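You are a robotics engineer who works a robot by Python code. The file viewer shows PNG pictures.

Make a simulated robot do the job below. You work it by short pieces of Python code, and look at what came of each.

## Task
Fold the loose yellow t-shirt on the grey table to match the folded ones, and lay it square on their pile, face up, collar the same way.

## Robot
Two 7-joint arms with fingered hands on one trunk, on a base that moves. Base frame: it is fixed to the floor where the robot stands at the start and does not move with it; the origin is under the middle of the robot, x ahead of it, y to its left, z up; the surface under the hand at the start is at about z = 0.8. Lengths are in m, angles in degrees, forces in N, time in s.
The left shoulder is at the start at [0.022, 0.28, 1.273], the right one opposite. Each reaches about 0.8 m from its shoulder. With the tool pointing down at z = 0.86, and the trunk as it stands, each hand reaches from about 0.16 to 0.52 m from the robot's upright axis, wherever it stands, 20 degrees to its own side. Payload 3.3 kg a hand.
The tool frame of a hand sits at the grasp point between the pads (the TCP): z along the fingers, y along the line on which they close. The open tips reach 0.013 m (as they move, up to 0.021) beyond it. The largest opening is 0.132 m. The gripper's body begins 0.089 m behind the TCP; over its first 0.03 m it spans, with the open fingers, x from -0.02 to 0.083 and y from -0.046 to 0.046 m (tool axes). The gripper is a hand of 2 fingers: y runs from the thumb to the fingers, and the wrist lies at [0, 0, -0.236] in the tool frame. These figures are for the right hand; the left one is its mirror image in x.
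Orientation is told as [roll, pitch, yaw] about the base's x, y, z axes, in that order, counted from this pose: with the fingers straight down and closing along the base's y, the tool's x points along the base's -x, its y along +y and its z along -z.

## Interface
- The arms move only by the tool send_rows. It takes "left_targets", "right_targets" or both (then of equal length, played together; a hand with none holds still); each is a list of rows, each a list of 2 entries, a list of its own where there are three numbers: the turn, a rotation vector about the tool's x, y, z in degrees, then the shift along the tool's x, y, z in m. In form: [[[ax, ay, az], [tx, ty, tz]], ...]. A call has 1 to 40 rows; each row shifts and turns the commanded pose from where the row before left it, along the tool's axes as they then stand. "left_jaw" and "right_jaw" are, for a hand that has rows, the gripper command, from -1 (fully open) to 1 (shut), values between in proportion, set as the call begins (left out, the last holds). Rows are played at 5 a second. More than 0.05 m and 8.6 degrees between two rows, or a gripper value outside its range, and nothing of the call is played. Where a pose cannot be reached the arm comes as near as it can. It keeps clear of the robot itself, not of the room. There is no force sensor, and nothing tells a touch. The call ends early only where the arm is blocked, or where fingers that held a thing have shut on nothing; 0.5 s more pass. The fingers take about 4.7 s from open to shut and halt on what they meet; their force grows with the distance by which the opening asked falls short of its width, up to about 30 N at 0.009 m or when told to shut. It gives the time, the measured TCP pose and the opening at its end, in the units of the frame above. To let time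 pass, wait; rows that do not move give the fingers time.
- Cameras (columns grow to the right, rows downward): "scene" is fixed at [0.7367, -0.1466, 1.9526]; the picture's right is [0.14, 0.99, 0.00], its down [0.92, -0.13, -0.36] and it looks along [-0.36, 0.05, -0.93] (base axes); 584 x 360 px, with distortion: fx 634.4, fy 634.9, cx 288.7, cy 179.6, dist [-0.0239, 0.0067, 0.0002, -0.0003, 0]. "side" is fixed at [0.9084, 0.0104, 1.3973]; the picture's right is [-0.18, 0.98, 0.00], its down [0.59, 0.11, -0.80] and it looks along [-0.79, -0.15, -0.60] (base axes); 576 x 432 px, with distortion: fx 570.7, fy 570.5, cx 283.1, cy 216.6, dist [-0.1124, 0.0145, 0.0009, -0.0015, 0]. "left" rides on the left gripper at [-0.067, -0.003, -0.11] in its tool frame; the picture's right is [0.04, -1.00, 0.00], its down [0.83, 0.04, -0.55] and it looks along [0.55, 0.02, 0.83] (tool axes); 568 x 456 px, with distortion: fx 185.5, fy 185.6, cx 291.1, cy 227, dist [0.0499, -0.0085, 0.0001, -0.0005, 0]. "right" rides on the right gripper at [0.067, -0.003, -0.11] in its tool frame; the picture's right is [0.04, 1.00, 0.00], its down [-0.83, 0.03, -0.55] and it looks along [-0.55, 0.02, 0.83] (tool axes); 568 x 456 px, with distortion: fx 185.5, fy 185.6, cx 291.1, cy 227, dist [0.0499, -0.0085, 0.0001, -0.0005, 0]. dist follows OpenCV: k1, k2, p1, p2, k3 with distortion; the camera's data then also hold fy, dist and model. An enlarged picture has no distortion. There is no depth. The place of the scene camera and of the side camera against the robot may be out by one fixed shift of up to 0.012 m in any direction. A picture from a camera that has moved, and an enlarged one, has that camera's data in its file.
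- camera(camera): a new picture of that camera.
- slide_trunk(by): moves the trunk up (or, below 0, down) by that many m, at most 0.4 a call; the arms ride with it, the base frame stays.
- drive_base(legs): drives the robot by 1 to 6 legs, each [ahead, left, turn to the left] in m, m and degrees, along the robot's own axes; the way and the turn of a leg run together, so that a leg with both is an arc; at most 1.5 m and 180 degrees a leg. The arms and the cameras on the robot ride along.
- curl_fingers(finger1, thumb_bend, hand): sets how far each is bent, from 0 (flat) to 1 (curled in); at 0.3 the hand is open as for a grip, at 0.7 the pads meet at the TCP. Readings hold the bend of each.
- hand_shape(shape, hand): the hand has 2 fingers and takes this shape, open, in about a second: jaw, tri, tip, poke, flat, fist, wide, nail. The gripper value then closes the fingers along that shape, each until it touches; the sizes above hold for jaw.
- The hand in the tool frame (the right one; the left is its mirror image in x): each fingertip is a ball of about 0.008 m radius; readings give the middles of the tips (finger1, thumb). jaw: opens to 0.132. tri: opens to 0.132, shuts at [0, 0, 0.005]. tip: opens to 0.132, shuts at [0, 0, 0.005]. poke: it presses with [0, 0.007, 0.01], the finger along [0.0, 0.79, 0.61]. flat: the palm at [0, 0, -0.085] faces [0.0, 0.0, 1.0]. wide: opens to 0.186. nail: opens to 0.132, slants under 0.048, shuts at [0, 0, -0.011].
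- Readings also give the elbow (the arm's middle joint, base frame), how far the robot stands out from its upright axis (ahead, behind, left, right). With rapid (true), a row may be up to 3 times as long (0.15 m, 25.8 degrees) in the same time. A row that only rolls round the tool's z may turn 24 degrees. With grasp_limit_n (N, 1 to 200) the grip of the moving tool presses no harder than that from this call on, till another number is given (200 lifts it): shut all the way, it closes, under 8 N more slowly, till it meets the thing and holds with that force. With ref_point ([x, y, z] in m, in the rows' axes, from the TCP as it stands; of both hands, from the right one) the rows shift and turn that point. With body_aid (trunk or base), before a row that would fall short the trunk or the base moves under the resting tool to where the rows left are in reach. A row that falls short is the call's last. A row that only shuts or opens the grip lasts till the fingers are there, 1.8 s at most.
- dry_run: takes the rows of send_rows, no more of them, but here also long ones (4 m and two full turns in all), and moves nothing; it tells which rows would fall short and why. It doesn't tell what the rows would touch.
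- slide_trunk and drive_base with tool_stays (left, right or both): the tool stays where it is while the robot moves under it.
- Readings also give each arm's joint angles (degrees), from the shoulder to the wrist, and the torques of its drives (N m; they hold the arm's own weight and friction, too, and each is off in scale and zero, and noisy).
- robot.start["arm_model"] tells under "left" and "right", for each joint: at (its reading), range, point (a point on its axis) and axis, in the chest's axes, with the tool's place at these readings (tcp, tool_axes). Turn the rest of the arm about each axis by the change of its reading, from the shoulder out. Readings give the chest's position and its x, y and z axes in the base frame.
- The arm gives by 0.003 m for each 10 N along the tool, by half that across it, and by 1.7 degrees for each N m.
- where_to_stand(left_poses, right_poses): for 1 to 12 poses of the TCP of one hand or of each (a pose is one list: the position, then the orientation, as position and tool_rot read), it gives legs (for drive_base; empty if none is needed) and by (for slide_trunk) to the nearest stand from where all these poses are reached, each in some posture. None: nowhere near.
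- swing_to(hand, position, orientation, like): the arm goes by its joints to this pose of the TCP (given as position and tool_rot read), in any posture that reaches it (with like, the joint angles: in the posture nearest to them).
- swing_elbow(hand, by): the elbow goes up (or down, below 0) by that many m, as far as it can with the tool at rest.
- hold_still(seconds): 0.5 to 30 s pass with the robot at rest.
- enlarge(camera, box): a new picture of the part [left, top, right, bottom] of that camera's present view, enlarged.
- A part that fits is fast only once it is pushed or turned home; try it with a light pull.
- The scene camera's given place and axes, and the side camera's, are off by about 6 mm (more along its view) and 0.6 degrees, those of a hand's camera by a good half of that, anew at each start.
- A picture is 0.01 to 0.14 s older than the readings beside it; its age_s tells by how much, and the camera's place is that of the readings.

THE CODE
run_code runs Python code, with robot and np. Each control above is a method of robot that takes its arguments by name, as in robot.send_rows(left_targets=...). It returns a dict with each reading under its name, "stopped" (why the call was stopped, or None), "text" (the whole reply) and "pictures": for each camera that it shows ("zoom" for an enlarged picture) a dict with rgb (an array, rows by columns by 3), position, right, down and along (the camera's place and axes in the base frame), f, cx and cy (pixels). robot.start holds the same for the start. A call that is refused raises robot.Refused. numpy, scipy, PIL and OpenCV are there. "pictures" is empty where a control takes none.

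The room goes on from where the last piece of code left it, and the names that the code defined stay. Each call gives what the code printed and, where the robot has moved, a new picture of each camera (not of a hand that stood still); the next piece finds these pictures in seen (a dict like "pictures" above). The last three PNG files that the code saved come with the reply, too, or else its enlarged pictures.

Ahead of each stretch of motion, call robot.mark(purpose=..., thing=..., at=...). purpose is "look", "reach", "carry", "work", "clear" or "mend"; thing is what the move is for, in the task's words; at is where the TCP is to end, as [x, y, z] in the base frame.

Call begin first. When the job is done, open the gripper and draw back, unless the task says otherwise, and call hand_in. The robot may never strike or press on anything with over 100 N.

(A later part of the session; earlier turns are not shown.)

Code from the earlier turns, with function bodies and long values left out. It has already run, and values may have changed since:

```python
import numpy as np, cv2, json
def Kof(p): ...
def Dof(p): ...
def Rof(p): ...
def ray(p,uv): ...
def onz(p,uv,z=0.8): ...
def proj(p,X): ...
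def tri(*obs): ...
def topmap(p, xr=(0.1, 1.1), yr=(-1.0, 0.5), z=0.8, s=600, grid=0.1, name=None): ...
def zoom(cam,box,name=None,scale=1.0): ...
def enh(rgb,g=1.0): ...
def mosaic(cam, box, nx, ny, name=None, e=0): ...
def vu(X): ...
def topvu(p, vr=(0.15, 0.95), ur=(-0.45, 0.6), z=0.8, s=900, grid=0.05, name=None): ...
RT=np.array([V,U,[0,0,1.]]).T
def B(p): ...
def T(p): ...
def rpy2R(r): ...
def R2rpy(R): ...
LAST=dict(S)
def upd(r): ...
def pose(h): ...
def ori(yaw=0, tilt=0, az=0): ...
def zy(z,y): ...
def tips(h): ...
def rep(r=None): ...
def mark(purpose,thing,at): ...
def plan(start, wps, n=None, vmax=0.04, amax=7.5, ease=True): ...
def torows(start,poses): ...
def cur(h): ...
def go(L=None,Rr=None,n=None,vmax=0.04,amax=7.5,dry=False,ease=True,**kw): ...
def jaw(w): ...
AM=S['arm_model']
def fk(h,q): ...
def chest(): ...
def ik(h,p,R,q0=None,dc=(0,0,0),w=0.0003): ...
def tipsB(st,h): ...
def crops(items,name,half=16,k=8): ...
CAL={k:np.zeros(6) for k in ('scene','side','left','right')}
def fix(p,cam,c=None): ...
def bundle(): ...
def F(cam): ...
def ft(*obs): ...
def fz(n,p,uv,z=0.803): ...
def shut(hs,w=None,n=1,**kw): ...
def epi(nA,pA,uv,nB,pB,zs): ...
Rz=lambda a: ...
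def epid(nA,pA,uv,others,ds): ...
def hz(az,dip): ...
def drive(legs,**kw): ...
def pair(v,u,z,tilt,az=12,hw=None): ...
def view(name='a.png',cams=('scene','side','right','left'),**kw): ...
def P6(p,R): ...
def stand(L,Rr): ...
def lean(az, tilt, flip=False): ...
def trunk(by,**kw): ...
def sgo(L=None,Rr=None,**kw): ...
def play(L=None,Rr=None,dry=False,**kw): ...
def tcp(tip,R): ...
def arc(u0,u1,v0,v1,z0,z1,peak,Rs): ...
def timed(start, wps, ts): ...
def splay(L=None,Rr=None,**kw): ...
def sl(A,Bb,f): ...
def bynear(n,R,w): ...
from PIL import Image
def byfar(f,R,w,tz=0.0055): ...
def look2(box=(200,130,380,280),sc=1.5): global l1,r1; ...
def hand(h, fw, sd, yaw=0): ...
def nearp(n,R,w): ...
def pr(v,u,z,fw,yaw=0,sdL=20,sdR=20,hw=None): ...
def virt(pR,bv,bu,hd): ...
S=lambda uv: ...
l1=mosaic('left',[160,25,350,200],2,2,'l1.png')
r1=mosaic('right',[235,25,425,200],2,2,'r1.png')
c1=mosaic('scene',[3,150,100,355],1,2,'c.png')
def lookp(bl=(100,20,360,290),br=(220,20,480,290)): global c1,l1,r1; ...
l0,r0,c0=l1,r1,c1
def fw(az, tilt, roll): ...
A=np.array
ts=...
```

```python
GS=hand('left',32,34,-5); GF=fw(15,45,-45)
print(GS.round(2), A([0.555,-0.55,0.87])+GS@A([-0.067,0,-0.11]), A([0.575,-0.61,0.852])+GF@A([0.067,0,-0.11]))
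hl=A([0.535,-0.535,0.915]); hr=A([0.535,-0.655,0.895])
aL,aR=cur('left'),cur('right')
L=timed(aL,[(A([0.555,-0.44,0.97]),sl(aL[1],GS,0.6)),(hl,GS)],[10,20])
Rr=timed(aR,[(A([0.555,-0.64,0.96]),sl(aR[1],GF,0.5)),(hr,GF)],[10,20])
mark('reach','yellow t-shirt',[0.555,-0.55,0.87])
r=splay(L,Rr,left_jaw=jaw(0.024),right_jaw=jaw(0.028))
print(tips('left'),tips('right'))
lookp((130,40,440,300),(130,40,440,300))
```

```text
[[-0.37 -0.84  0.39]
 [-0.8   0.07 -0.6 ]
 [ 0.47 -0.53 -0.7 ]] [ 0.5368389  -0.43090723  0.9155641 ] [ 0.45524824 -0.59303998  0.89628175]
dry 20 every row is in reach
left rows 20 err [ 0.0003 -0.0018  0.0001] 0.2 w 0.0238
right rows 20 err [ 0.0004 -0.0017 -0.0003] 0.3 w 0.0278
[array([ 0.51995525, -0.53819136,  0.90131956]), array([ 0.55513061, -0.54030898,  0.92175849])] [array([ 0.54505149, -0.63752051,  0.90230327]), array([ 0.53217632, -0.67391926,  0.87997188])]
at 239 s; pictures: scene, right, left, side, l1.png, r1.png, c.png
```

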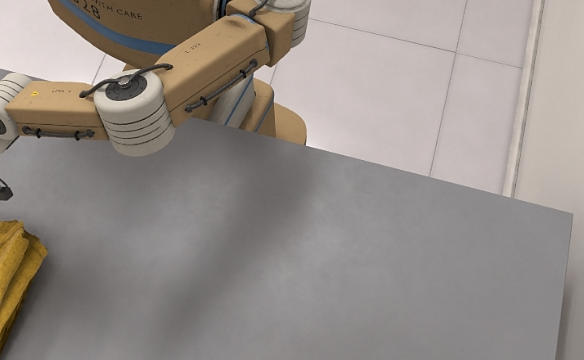

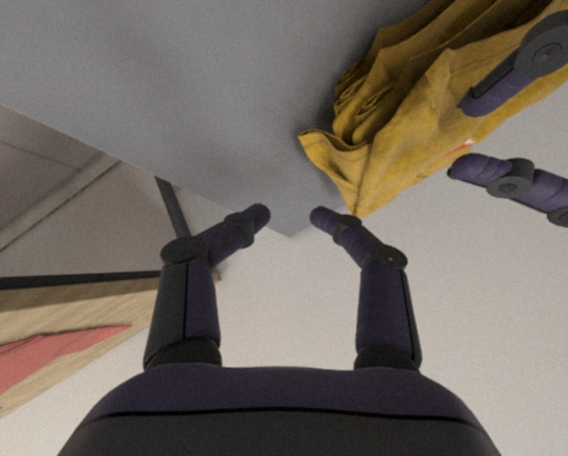

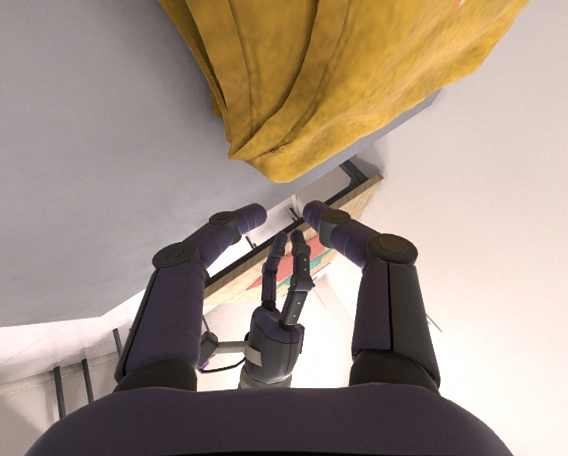

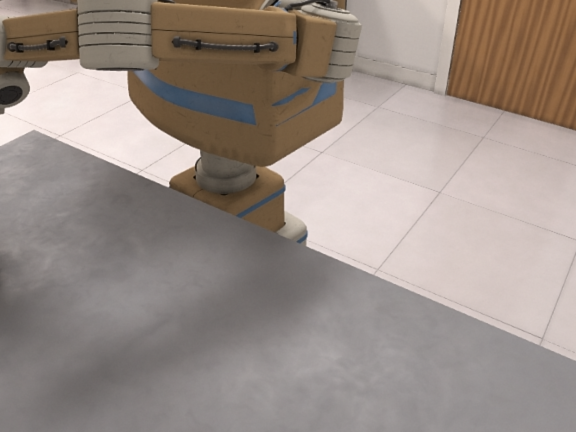

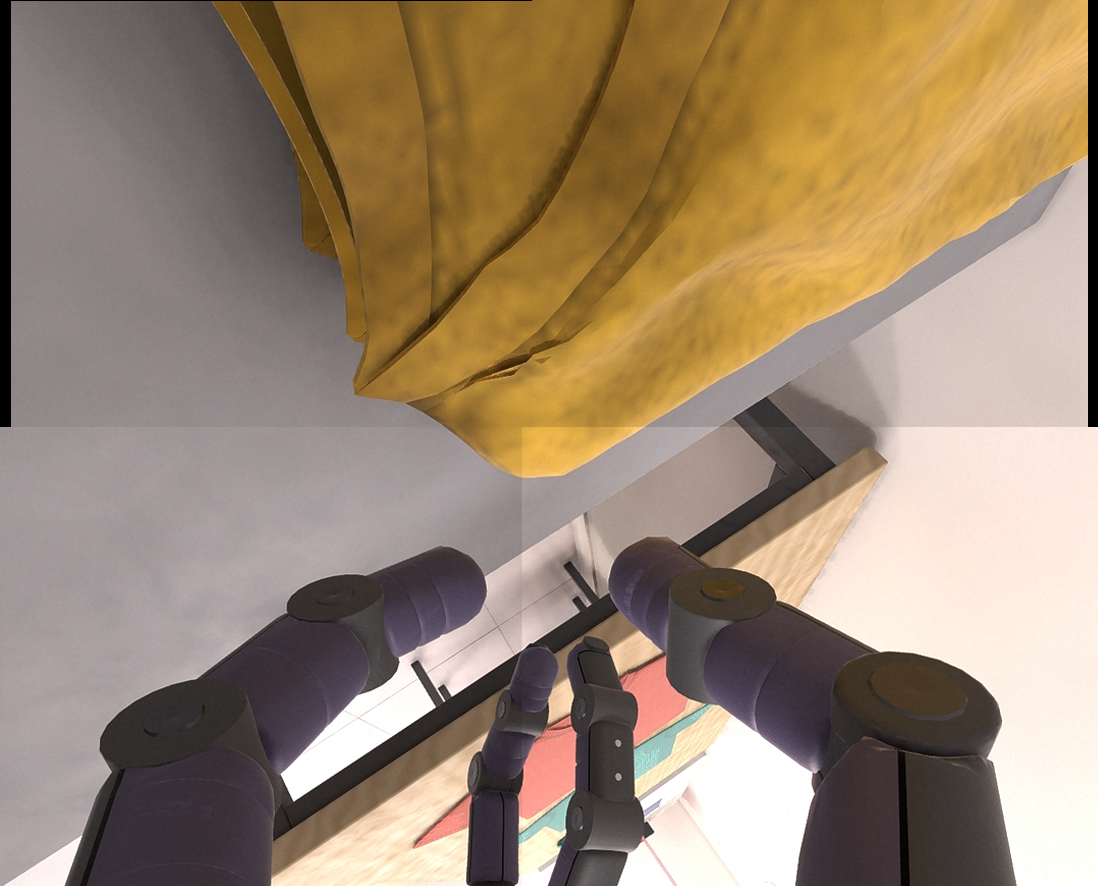

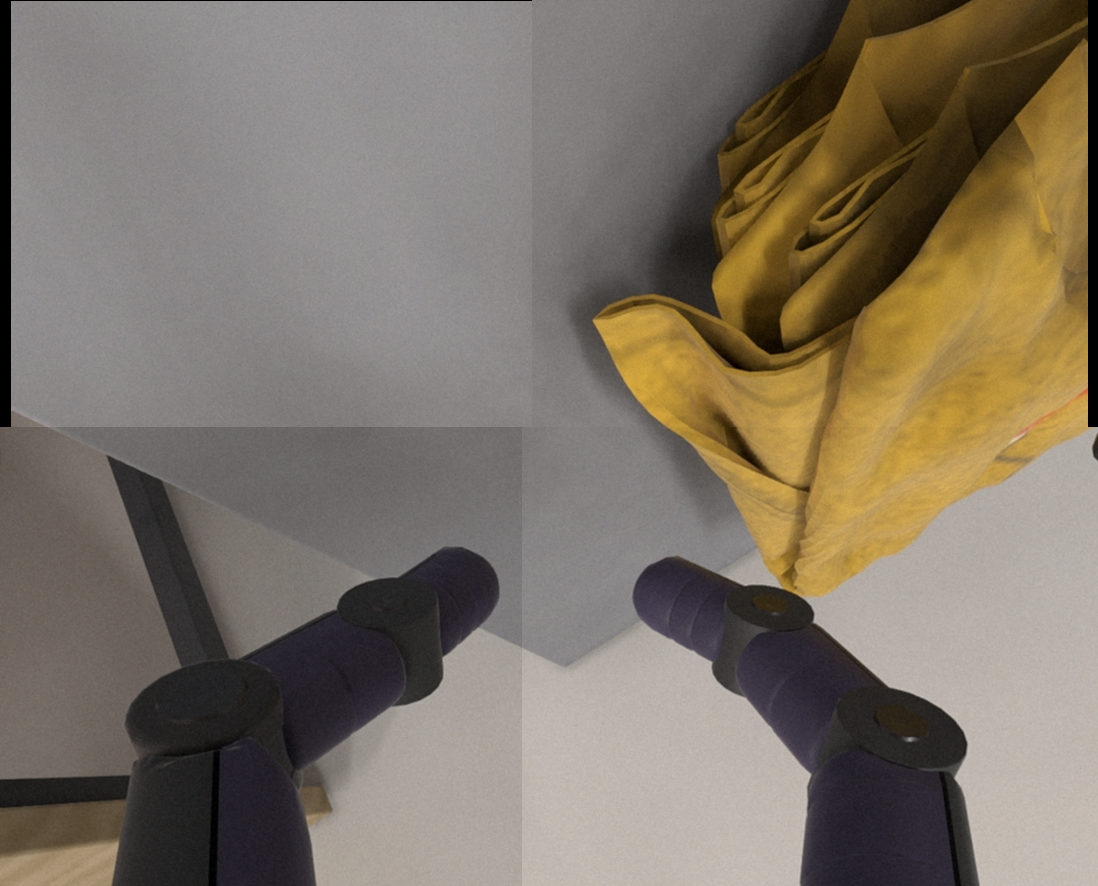

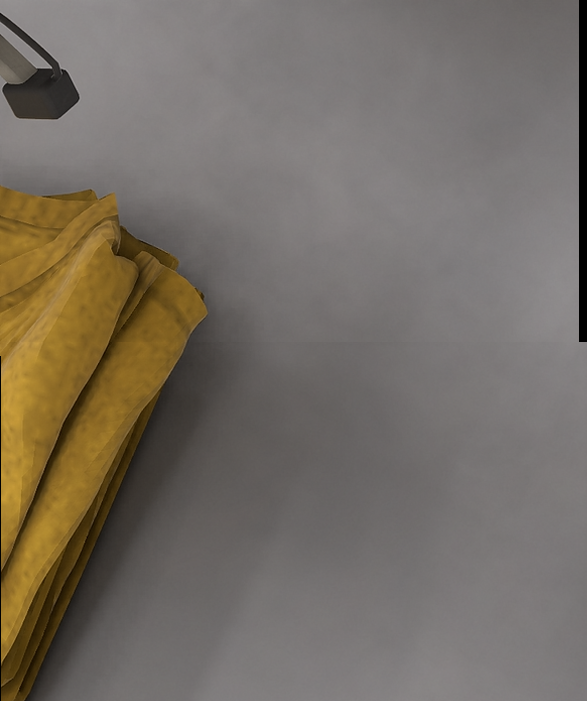

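```python
def level(cam,at,fov=60,name=None,p=None,size=(1000,800),box=None):
    # upright virtual view of a hand camera, looking at a table-frame point
    p0=fix(p or robot.camera(camera=cam)['pictures'][cam],cam); o=np.array(p0['position']); al=B(at)-o; al/=np.linalg.norm(al)
    rt=np.cross(al,[0,0,1.]); rt/=np.linalg.norm(rt); dn=np.cross(al,rt); W_,H_=size; f=W_/2/np.tan(np.radians(fov/2))
    U_,V_=np.meshgrid((np.arange(W_)-W_/2)/f,(np.arange(H_)-H_/2)/f)
    X=o+al+U_.ravel()[:,None]*rt+V_.ravel()[:,None]*dn
    if p is None:
        uv=proj(p0,X); h,w=p0['rgb'].shape[:2]
        bx=[max(3,np.nanmin(uv[:,0])),max(3,np.nanmin(uv[:,1])),min(w-3,np.nanmax(uv[:,0])),min(h-3,np.nanmax(uv[:,1]))]
        p0=fix(mosaic(cam,bx,2,2),cam)
    uv=proj(p0,X).astype(np.float32)
    im=cv2.remap(np.ascontiguousarray(p0['rgb']),uv[:,0].reshape(H_,W_),uv[:,1].reshape(H_,W_),cv2.INTER_CUBIC)
    q=dict(position=o,right=rt,down=dn,along=al,f=f,cx=W_/2,cy=H_/2,rgb=im)
    if name: Image.fromarray(im).save(name)
    return q
CAL['v']=np.zeros(6)
vr1=level('right',[0.56,-0.57,0.85],65,'a.png')
print(T(vr1['position']))
print('flap tip',ft(('right',r0,(758,173)),('right',r1,(594,320))))
print('panel/hem edge bend',ft(('right',r0,(722,278)),('right',r1,(730,368))))
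print('hem under shoulder',ft(('right',r0,(689,378)),('right',r1,(850,338))))
print('collar tip',ft(('right',r0,(773,501)),('right',r1,(1086,40))),ft(('left',l1,(356,392)),('right',r0,(773,501))),ft(('left',l1,(356,392)),('right',r1,(1086,40))))
print('collar base',ft(('left',l1,(410,403)),('right',r1,(1016,122))))
print('shoulder',ft(('right',r0,(738,402)),('right',r1,(865,305))),ft(('left',l1,(520,475)),('right',r1,(865,305))))
print('pile top collar tip',ft(('left',l1,(350,338)),('right',r1,(966,69))))
print('flap twist',ft(('right',r0,(612,204)),('right',r1,(690,440))))
print('flap goes under',ft(('right',r0,(449,318)),('right',r1,(809,491))))
```

```text
[ 0.4131687  -0.64279485  0.93778513]
flap tip (array([ 0.5651, -0.6145,  0.82  ]), [0.001, 0.001])
panel/hem edge bend (array([ 0.5676, -0.5943,  0.8537]), [0.0002, 0.0002])
hem under shoulder (array([ 0.5701, -0.5666,  0.8642]), [0.0003, 0.0003])
collar tip (array([ 0.5266, -0.5248,  0.862 ]), [0.0005, 0.0005]) (array([ 0.5259, -0.5221,  0.8589]), [0.0002, 0.0002]) (array([ 0.5273, -0.5227,  0.8597]), [0.0016, 0.0016])
collar base (array([ 0.5361, -0.5329,  0.8599]), [0.0017, 0.0017])
shoulder (array([ 0.5523, -0.5663,  0.8686]), [0.0024, 0.0024]) (array([ 0.5524, -0.5679,  0.8667]), [0.001, 0.001])
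pile top collar tip (array([ 0.5352, -0.5293,  0.8413]), [0.0042, 0.0042])
flap twist (array([ 0.6075, -0.6057,  0.8452]), [0.0003, 0.0003])
flap goes under (array([ 0.6578, -0.5715,  0.8663]), [0.0, 0.0])
at 239 s; pictures: a.png
```

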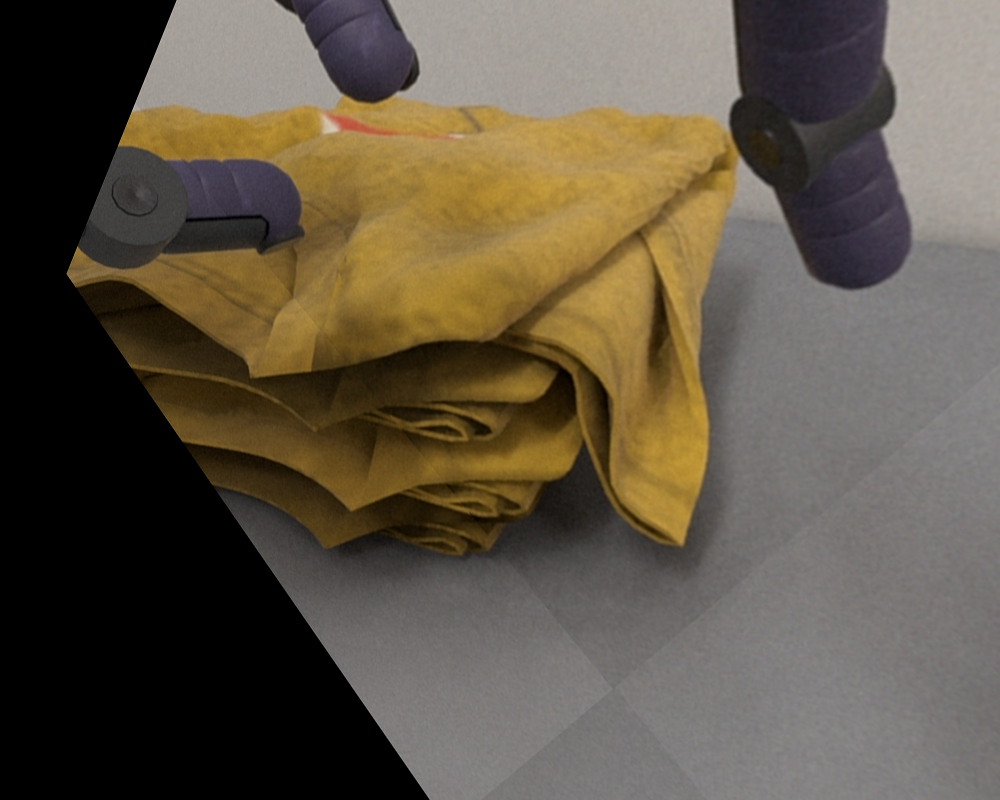

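```python
w0=0.036
n1=nearp([0.530,-0.553,0.8635],GS,w0); n2=nearp([0.555,-0.556,0.8615],GS,w0)
print(n1,n2,'far',A([0.555,-0.556,0.8615])-GS[:,1]*(w0+0.016))
L=timed(cur('left'),[(n1+A([-0.002,0.002,0.012]),GS),(n1,GS),(n2,GS)],[3,5,9])
mark('reach','yellow t-shirt',n2)
r=splay(L,None,left_jaw=jaw(w0))
print(tips('left'))
vr1=level('right',[0.56,-0.56,0.86],55,'a.png')
vl1=level('left',[0.56,-0.55,0.865],70,'b.png')
```

```text
[ 0.55002077 -0.55194495  0.88079322] [ 0.57502077 -0.55494495  0.87879322] far [ 0.59893069 -0.55984344  0.8890558 ]
dry 9 every row is in reach
left rows 9 err [-0.0005 -0.0026  0.0003] 0.1 w 0.0356
[array([ 0.55439959, -0.55877201,  0.86170391]), array([ 0.59930407, -0.5625413 ,  0.88998183])]
at 242 s; pictures: scene, left, side, a.png, b.png
```

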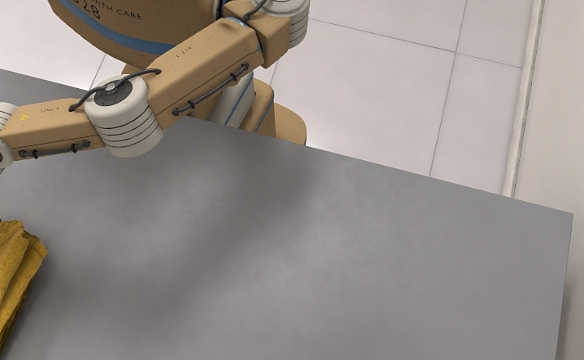

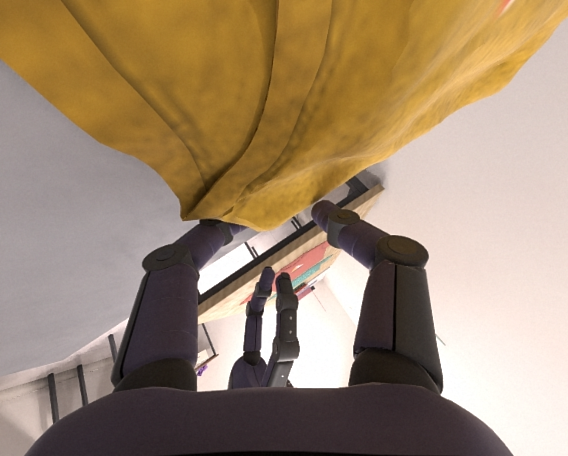

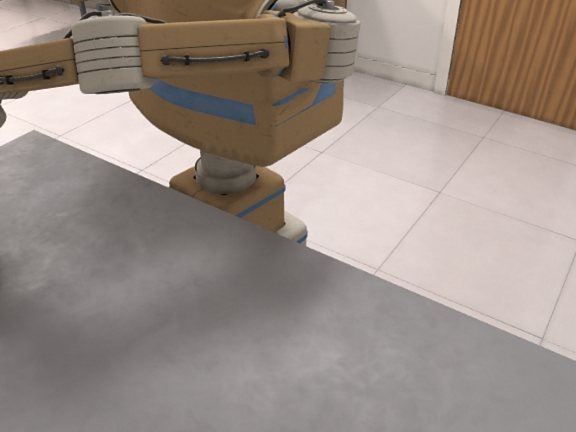

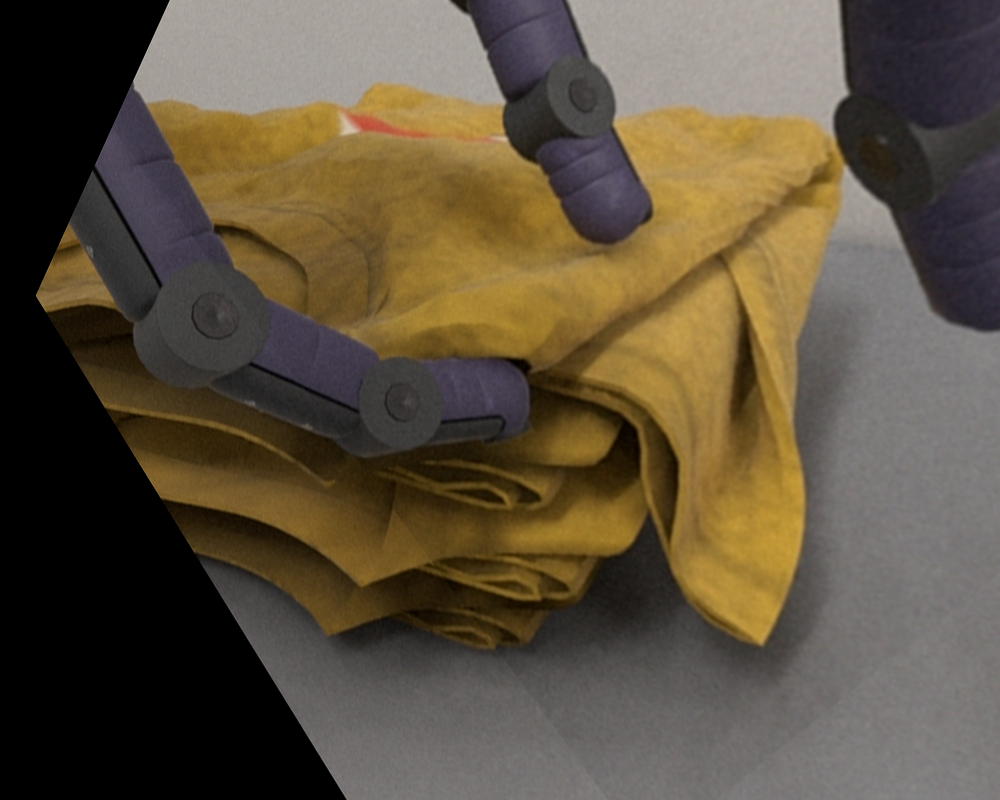

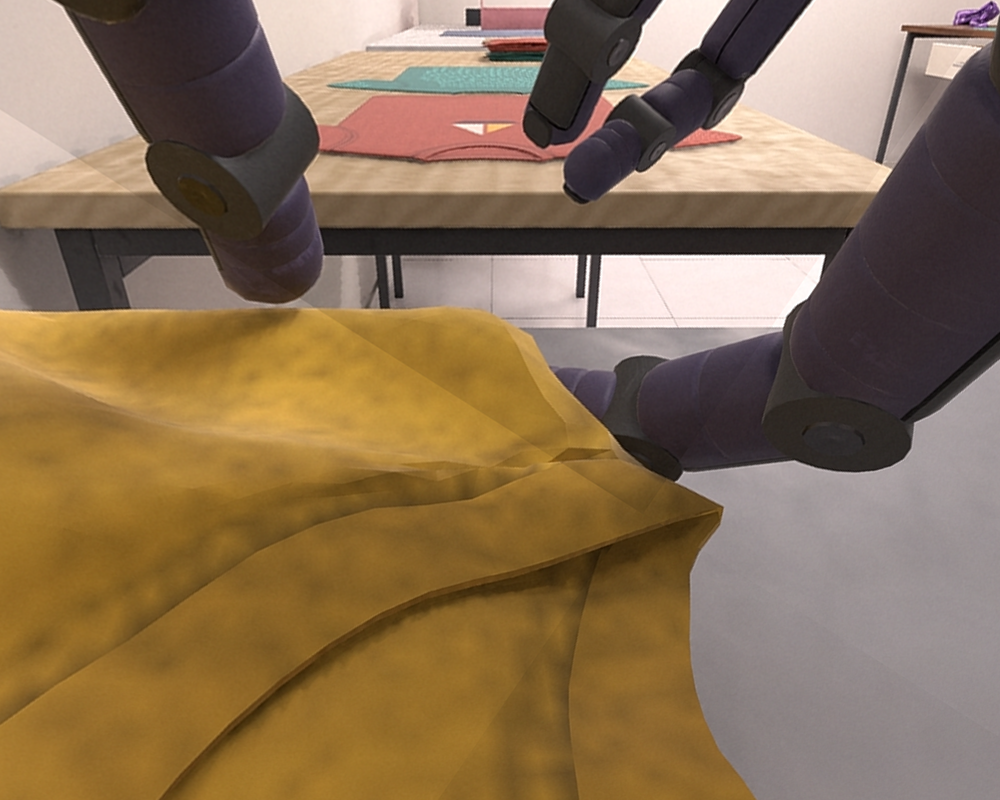

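```python
n3=nearp([0.558,-0.552,0.8665],GS,0.004)
L=timed(cur('left'),[(n3,GS)],[6])+[(n3,GS)]*2
r=splay(L,None,left_jaw=1.0,grasp_limit_n=12)
print(tips('left'))
vr0=level('right',[0.56,-0.56,0.86],55,'b.png')
mark('work','yellow t-shirt',[0.575,-0.545,0.92])
r=sgo(L=[(n3+A([0.008,0.002,0.045]),GS)],n=4)
vr1=level('right',[0.57,-0.56,0.875],60,'a.png')
```

```text
dry 8 every row is in reach
left rows 8 err [ 0.0004 -0.0024  0.0001] 0.2 w 0.0
[array([ 0.56006185, -0.55537279,  0.86574514]), array([ 0.57352965, -0.55624837,  0.87471964])]
dry 4 every row is in reach
left rows 4 err [ 0.0006 -0.0024  0.0003] 0.2 w 0.0
at 248 s; pictures: scene, left, side, b.png, a.png
```

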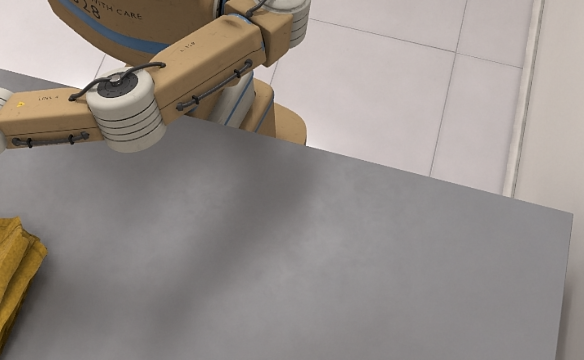

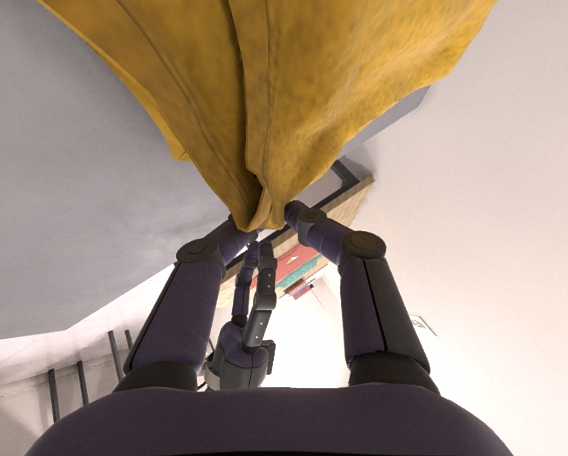

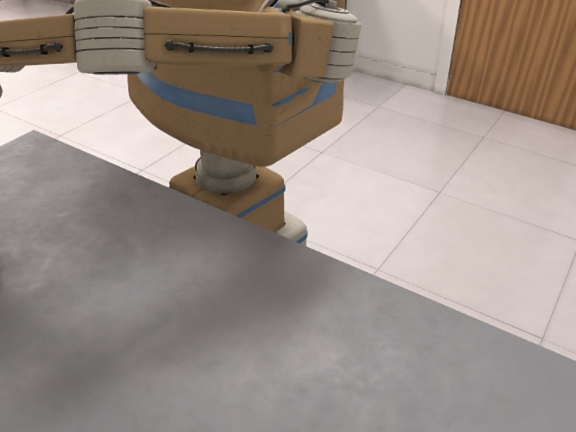

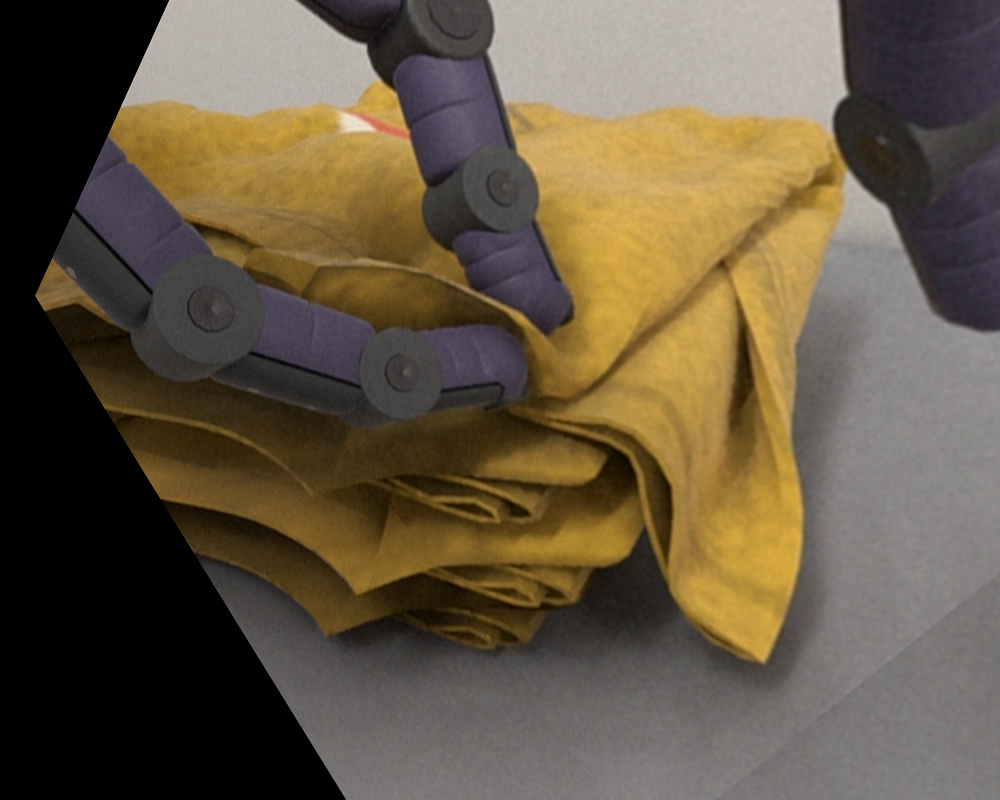

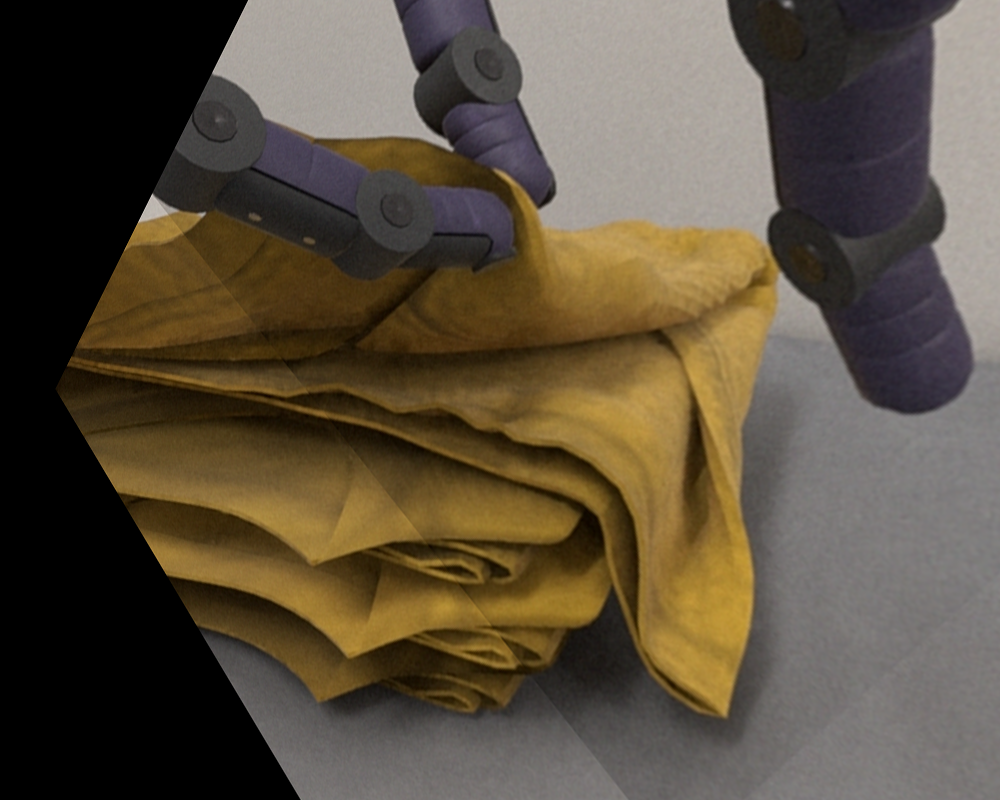

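```python
print(AM['right']['range'],LAST['right_joint angles'])
def lowp(n,R,w,thumb): return np.array(n,float)+(1 if thumb else -1)*R[:,1]*(w/2+0.008)-0.005*R[:,2]
LU=(A([0.60,-0.535,0.975]),GS)
for r0_,r1_ in [(-90,60),(-80,60),(90,150),(90,180)]:
    th=r0_<0; G0=fw(0,37,r0_)
    Rs=[(lowp([0.54,-0.61,0.84],G0,0.03,th),G0),(lowp([0.58,-0.605,0.811],G0,0.03,th),G0),(lowp([0.58,-0.628,0.85],G0,0.004,th),G0),(A([0.575,-0.585,0.90]),fw(10,50,(r0_+r1_)/2)),(A([0.572,-0.52,0.885]),fw(20,55,r1_))]
    ts=[17,20,22,31,40]
    print(r0_,r1_,end=' ')
    r=play(timed(cur('left'),[LU]*2,[6,40]),timed(cur('right'),Rs,ts),dry=True)
```

```text
[[-66.0, 170.0], [-23.0, 147.0], [-147.0, 147.0], [2.0, 144.0], [-84.0, 84.0], [-115.0, 115.0], [-172.0, 172.0]] [93.7, 60.8, -89.3, 115.0, -49.6, -19.8, 66.7]
-90 60 dry 40 every row is in reach
-80 60 dry 40 every row is in reach
90 150 dry 40 every row is in reach
90 180 dry 40 every row is in reach
at 248 s; pictures: scene, side
```

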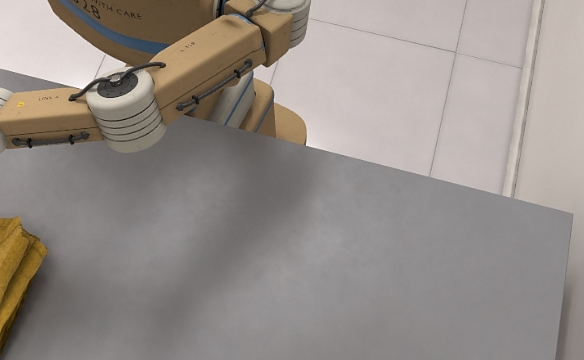

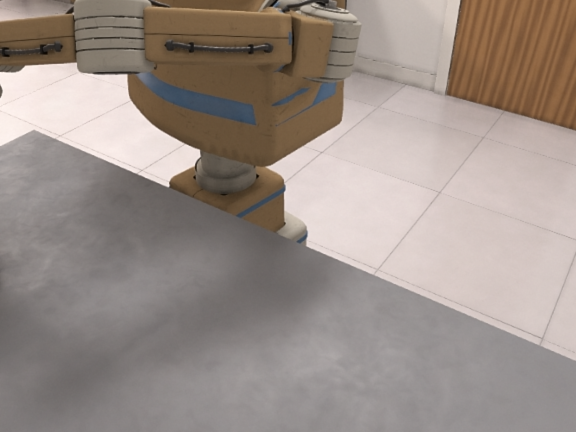

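```python
LU=(A([0.60,-0.518,0.962]),GS)
G0=fw(10,36,-118); w0=0.03
t1=lowp([0.545,-0.612,0.813],G0,w0,True); t2=lowp([0.579,-0.600,0.8115],G0,w0,True)
print(G0.round(2),t2,'finger1',A([0.579,-0.600,0.8115])+G0[:,1]*(w0+0.016),'cam',t2+G0@A([0.067,0,-0.11]))
Rr=timed(cur('right'),[(t1+A([-0.012,-0.02,0.025]),sl(GF,G0,0.8)),(t1,G0),(t2,G0)],[9,12,16])
L=timed(cur('left'),[LU,LU],[6,16])
mark('reach','yellow t-shirt',t2)
r=splay(L,Rr,right_jaw=jaw(w0))
print(tips('right'))
vr1=level('right',[0.58,-0.60,0.835],65,'a.png')
vl1=level('left',[0.58,-0.56,0.88],90,'b.png')
```

```text
[[ 0.22  0.78  0.58]
 [ 0.94 -0.34  0.1 ]
 [ 0.28  0.52 -0.81]] [ 0.5941605  -0.60829121  0.82748171] finger1 [ 0.61510956 -0.61556175  0.83537324] cam [ 0.54527451 -0.55684105  0.93496212]
dry 16 every row is in reach
left rows 16 err [-0.0003 -0.0021  0.0001] 0.2 w 0.0
right rows 16 err [ 0.0006 -0.0012 -0.0005] 0.2 w 0.0295
[array([ 0.61533388, -0.6168578 ,  0.83480548]), array([ 0.58009235, -0.60076678,  0.81073323])]
at 252 s; pictures: scene, right, left, side, a.png, b.png
```

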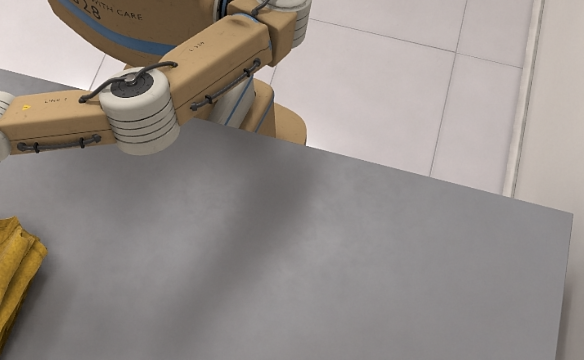

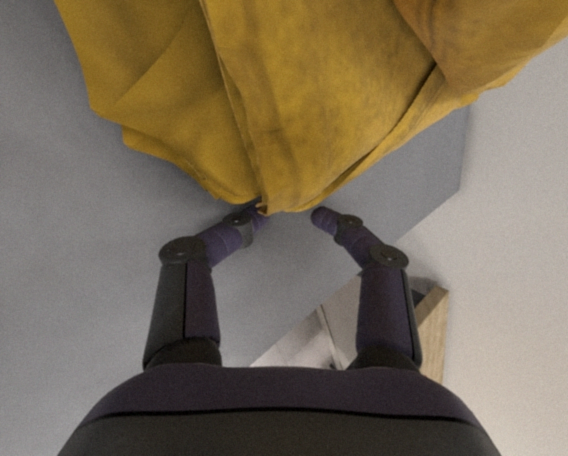

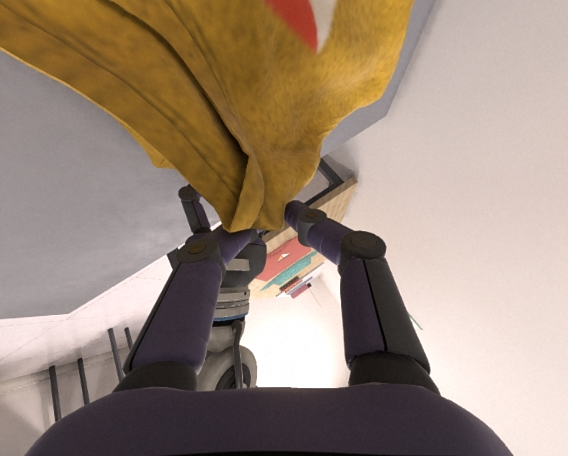

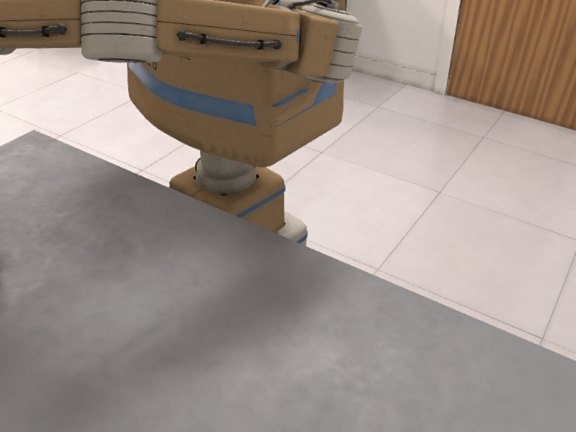

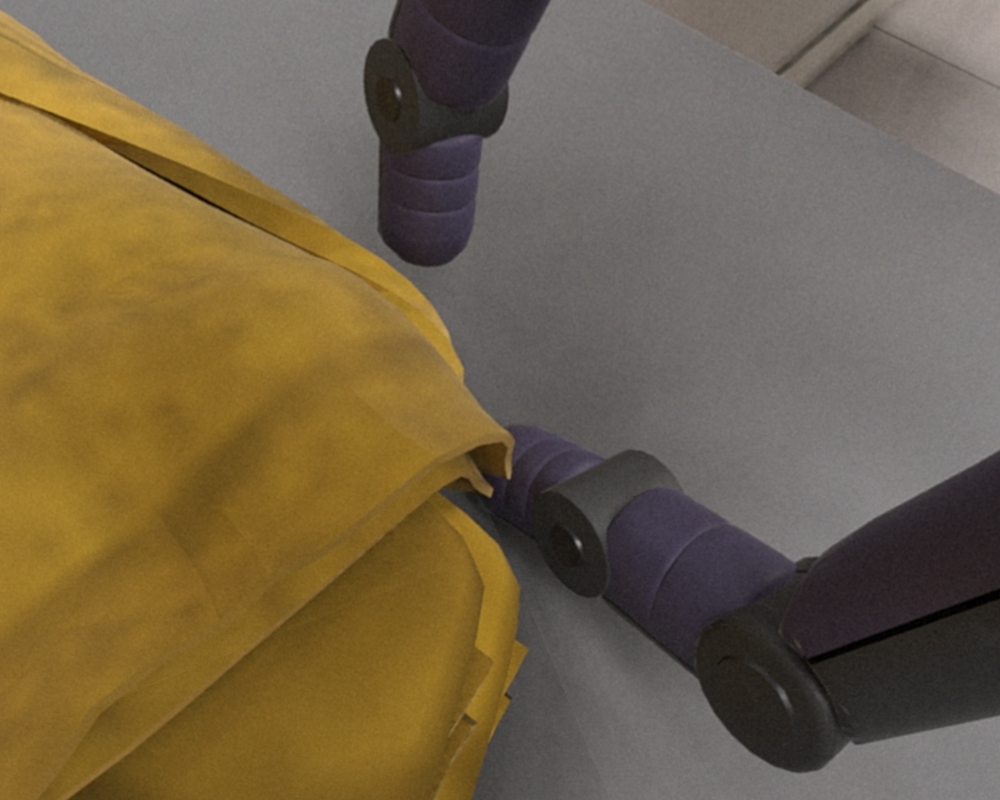

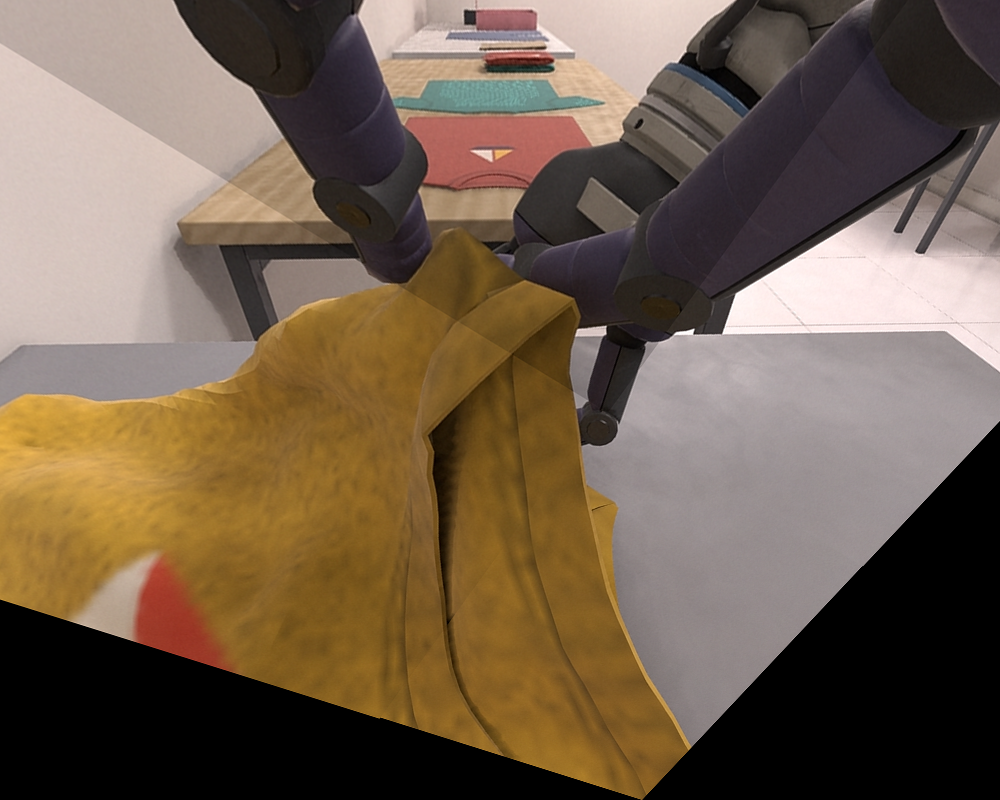

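```python
G1=fw(10,38,-108)
Rr=timed(cur('right'),[(lowp([0.581,-0.609,0.822],G0,w0,True),G0),(lowp([0.581,-0.616,0.838],G0,w0,True),sl(G0,G1,0.5)),(lowp([0.581,-0.617,0.852],G1,w0,True),G1)],[2,4,6])
mark('work','yellow t-shirt',Rr[-1][0])
r=splay(None,Rr)
print(tips('right'))
vr1=level('right',[0.585,-0.61,0.86],65,'a.png')
```

```text
dry 6 every row is in reach
right rows 6 err [ 0.0007 -0.001  -0.0007] 0.2 w 0.0295
[array([ 0.61767281, -0.6262106 ,  0.87823695]), array([ 0.5821993 , -0.61754031,  0.850909  ])]
at 254 s; pictures: scene, right, side, a.png
```

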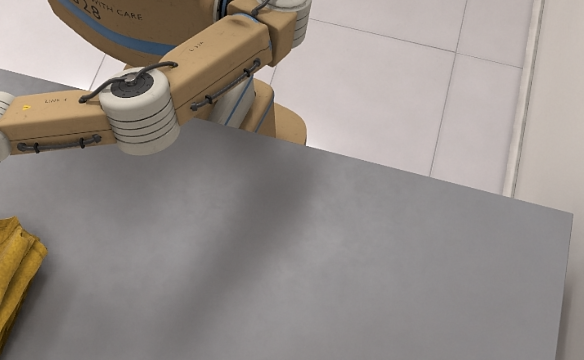

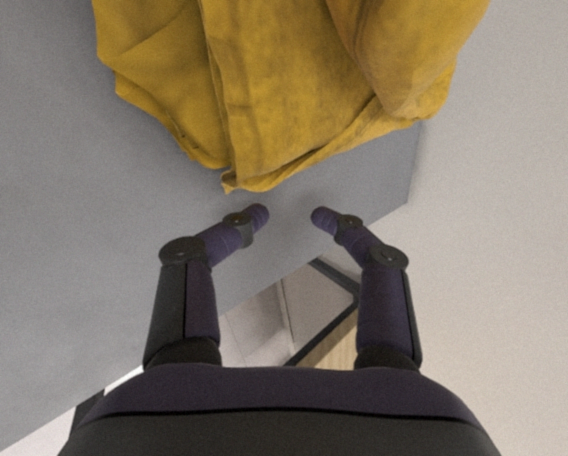

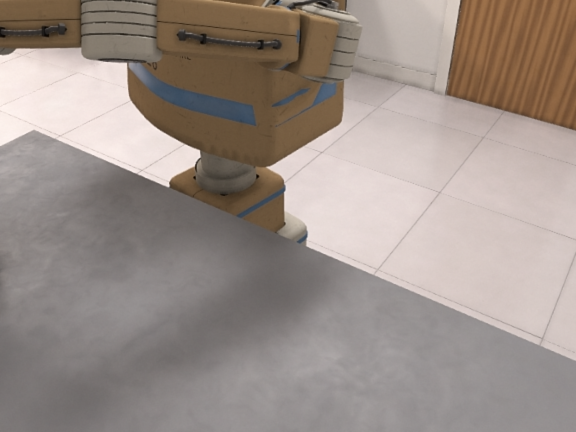

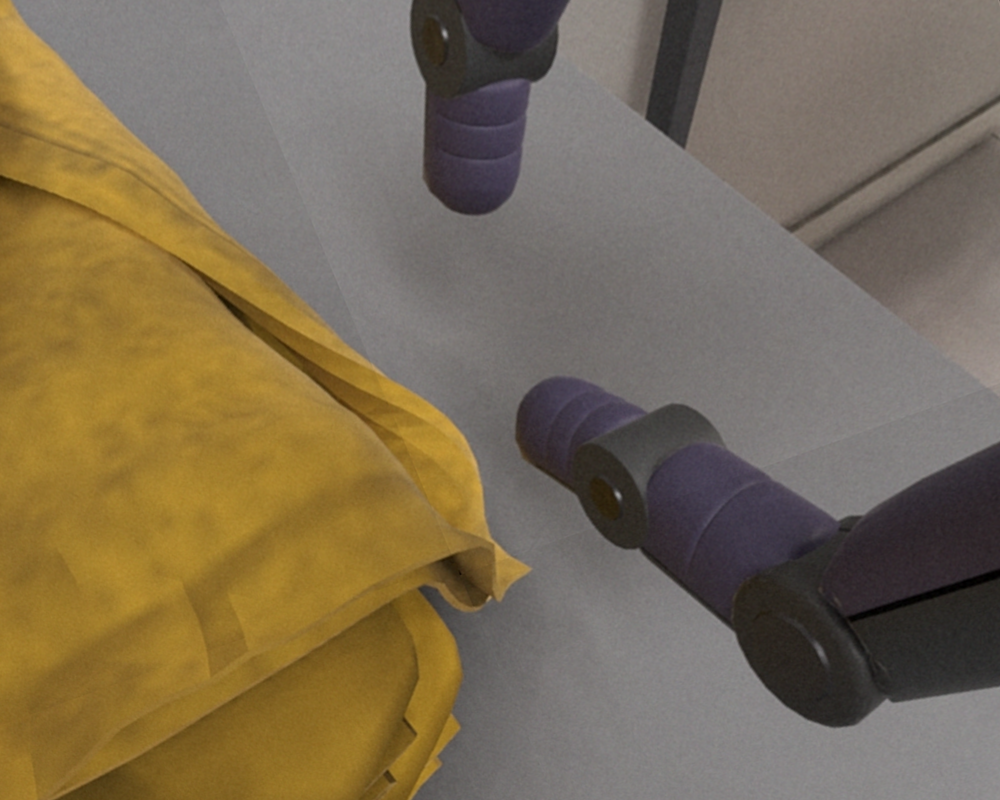

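```python
print('tip',ft(('v',vr1,(529,569)),('right',r1,(594,320))))
def curve3(pa,ca,uvs,pb,cb,poly):
    poly=np.array(poly,float); t=np.linspace(0,len(poly)-1,200); Q=np.c_[np.interp(t,range(len(poly)),poly[:,0]),np.interp(t,range(len(poly)),poly[:,1])]
    for uv in uvs:
        res=[tri((fix(pa,ca),uv),(fix(pb,cb),q)) for q in Q]; i=int(np.argmin([max(e) for _,e in res])); print(uv,vu(res[i][0]),res[i][1])
seam=[(594,320),(607,350),(622,380),(645,408),(690,440),(720,448),(760,472),(809,491)]
curve3(vr1,'v',[(495,541),(482,480),(460,430),(410,392)],r1,'right',seam)
curve3(vr1,'v',[(496,597),(492,548),(450,556)],r1,'right',[(594,320),(640,305),(680,312),(730,368),(770,373),(850,338)])
curve3(vr1,'v',[(470,610),(435,587)],r1,'right',[(594,320),(615,302),(650,295),(715,318),(770,353),(855,318)])
```

```text
tip (array([ 0.5747, -0.6113,  0.8106]), [0.0026, 0.0026])
(495, 541) [ 0.5861 -0.6102  0.8024] [0.0015, 0.0015]
(482, 480) [ 0.5951 -0.6127  0.8123] [0.0, 0.0]
(460, 430) [ 0.6019 -0.6122  0.825 ] [0.0, 0.0]
(410, 392) [ 0.6143 -0.6083  0.828 ] [0.0, 0.0]
(496, 597) [ 0.5577 -0.5889  0.8665] [0.0001, 0.0001]
(492, 548) [ 0.5823 -0.6059  0.8088] [0.0, 0.0]
(450, 556) [ 0.5862 -0.5977  0.8089] [0.0, 0.0]
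(470, 610) [ 0.5599 -0.5861  0.8608] [0.0001, 0.0001]
(435, 587) [ 0.5742 -0.5878  0.8343] [0.0, 0.0]
at 254 s; pictures: none, as the robot has not moved
```

```python
GP=fw(78,42,0)
print(GP.round(2))
hp=A([0.583,-0.645,0.845])
r=go(Rr=[(A([0.57,-0.66,0.89]),fw(25,35,-80)),(A([0.57,-0.67,0.88]),fw(50,38,-30)),(hp,GP),(A([0.587,-0.603,0.826]),GP)],dry=True)
Rr=timed(cur('right'),[(A([0.575,-0.66,0.885]),fw(25,35,-80)),(A([0.572,-0.67,0.875]),fw(50,38,-30)),(hp,GP)],[7,17,25])
mark('mend','yellow t-shirt',[0.587,-0.603,0.826])
r=splay(None,Rr,right_jaw=jaw(0.034))
print(tips('right'))
vr1=level('right',[0.59,-0.60,0.84],60,'a.png')
```

```text
[[-0.15 -0.98  0.14]
 [-0.73  0.21  0.65]
 [-0.67  0.   -0.74]]
dry 26 every row is in reach
dry 25 every row is in reach
right rows 25 err [ 0.0001 -0.0006 -0.0011] 0.5 w 0.0331
[array([ 0.55914158, -0.63714862,  0.83967758]), array([ 0.60872514, -0.64772705,  0.84060341])]
at 260 s; pictures: scene, right, side, a.png
```

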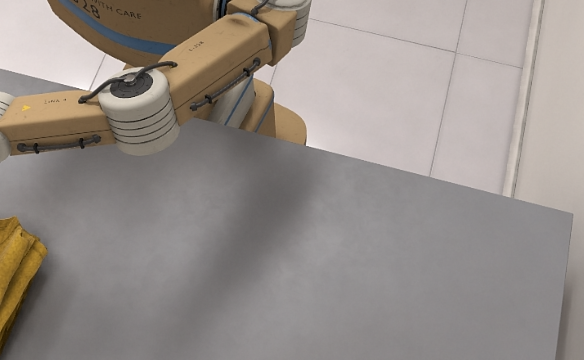

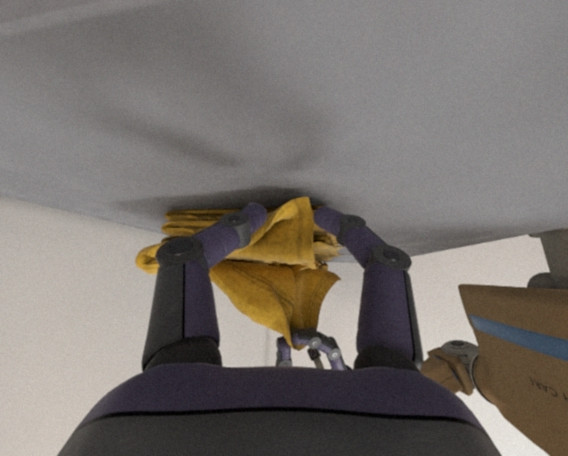

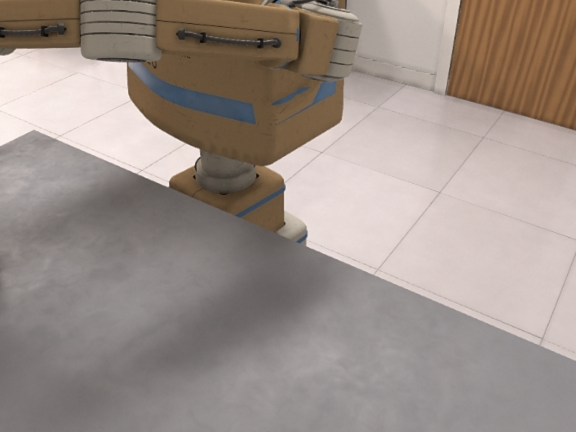

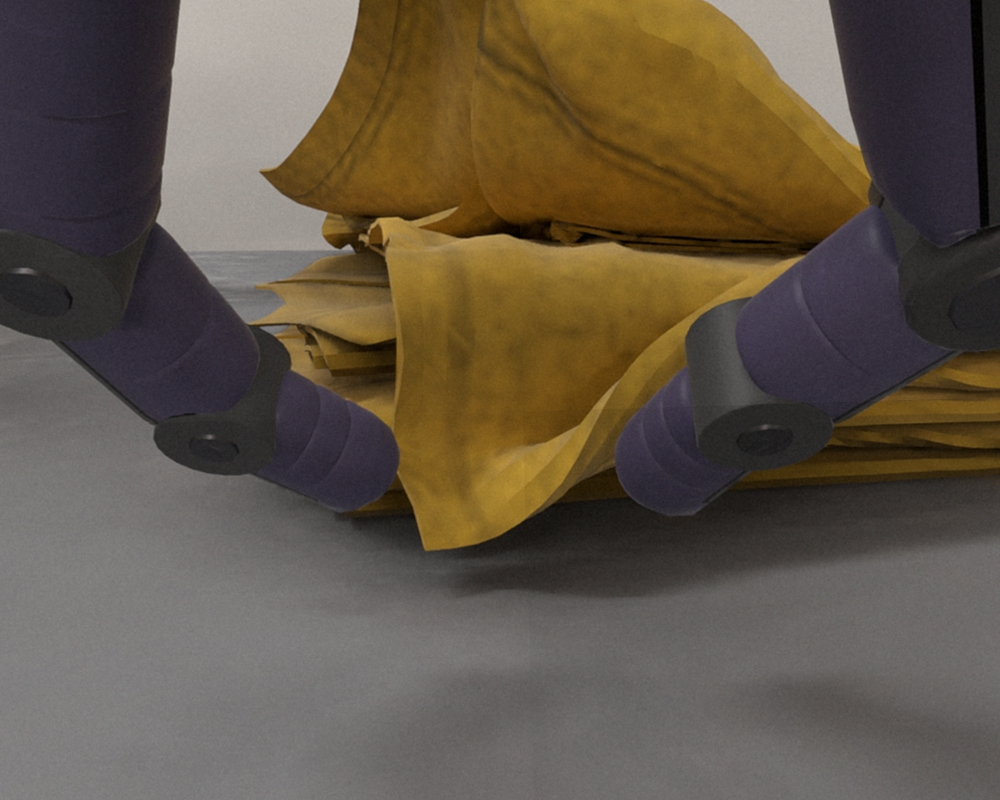

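```python
def onu(q,uv,u,ax=1):
    d=np.array(q['along'])+(uv[0]-q['cx'])/q['f']*np.array(q['right'])+(uv[1]-q['cy'])/q['f']*np.array(q['down']); o=T(q['position']); d=RT.T@d
    return (o+d*(u-o[ax])/d[ax]).round(4)
print(T(vr1['position']))
for nm,uv,u in [('tip',(427,550),-0.611),('seam',(490,540),-0.612),('seam',(560,497),-0.61),('lip edge',(580,425),-0.611),('lip edge',(645,350),-0.606),('lip edge',(520,450),-0.612),('hem',(398,460),-0.598),('hem',(396,340),-0.596),('hem top',(385,228),-0.588),('pile corner',(338,517),-0.572),('collar L',(262,172),-0.41)]:
    print(nm,onu(vr1,uv,u))
```

```text
[ 0.55940358 -0.76755845  0.88092474]
tip [ 0.5736 -0.611   0.8134]
seam [ 0.5858 -0.612   0.8149]
seam [ 0.6003 -0.61    0.8222]
lip edge [ 0.6037 -0.611   0.837 ]
lip edge [ 0.6182 -0.606   0.8504]
lip edge [ 0.5917 -0.612   0.8329]
hem [ 0.5693 -0.598   0.8279]
hem [ 0.5697 -0.596   0.8522]
hem top [ 0.5686 -0.588   0.8738]
pile corner [ 0.5563 -0.572   0.8065]
collar L [ 0.531  -0.41    0.8884]
at 260 s; pictures: none, as the robot has not moved
```

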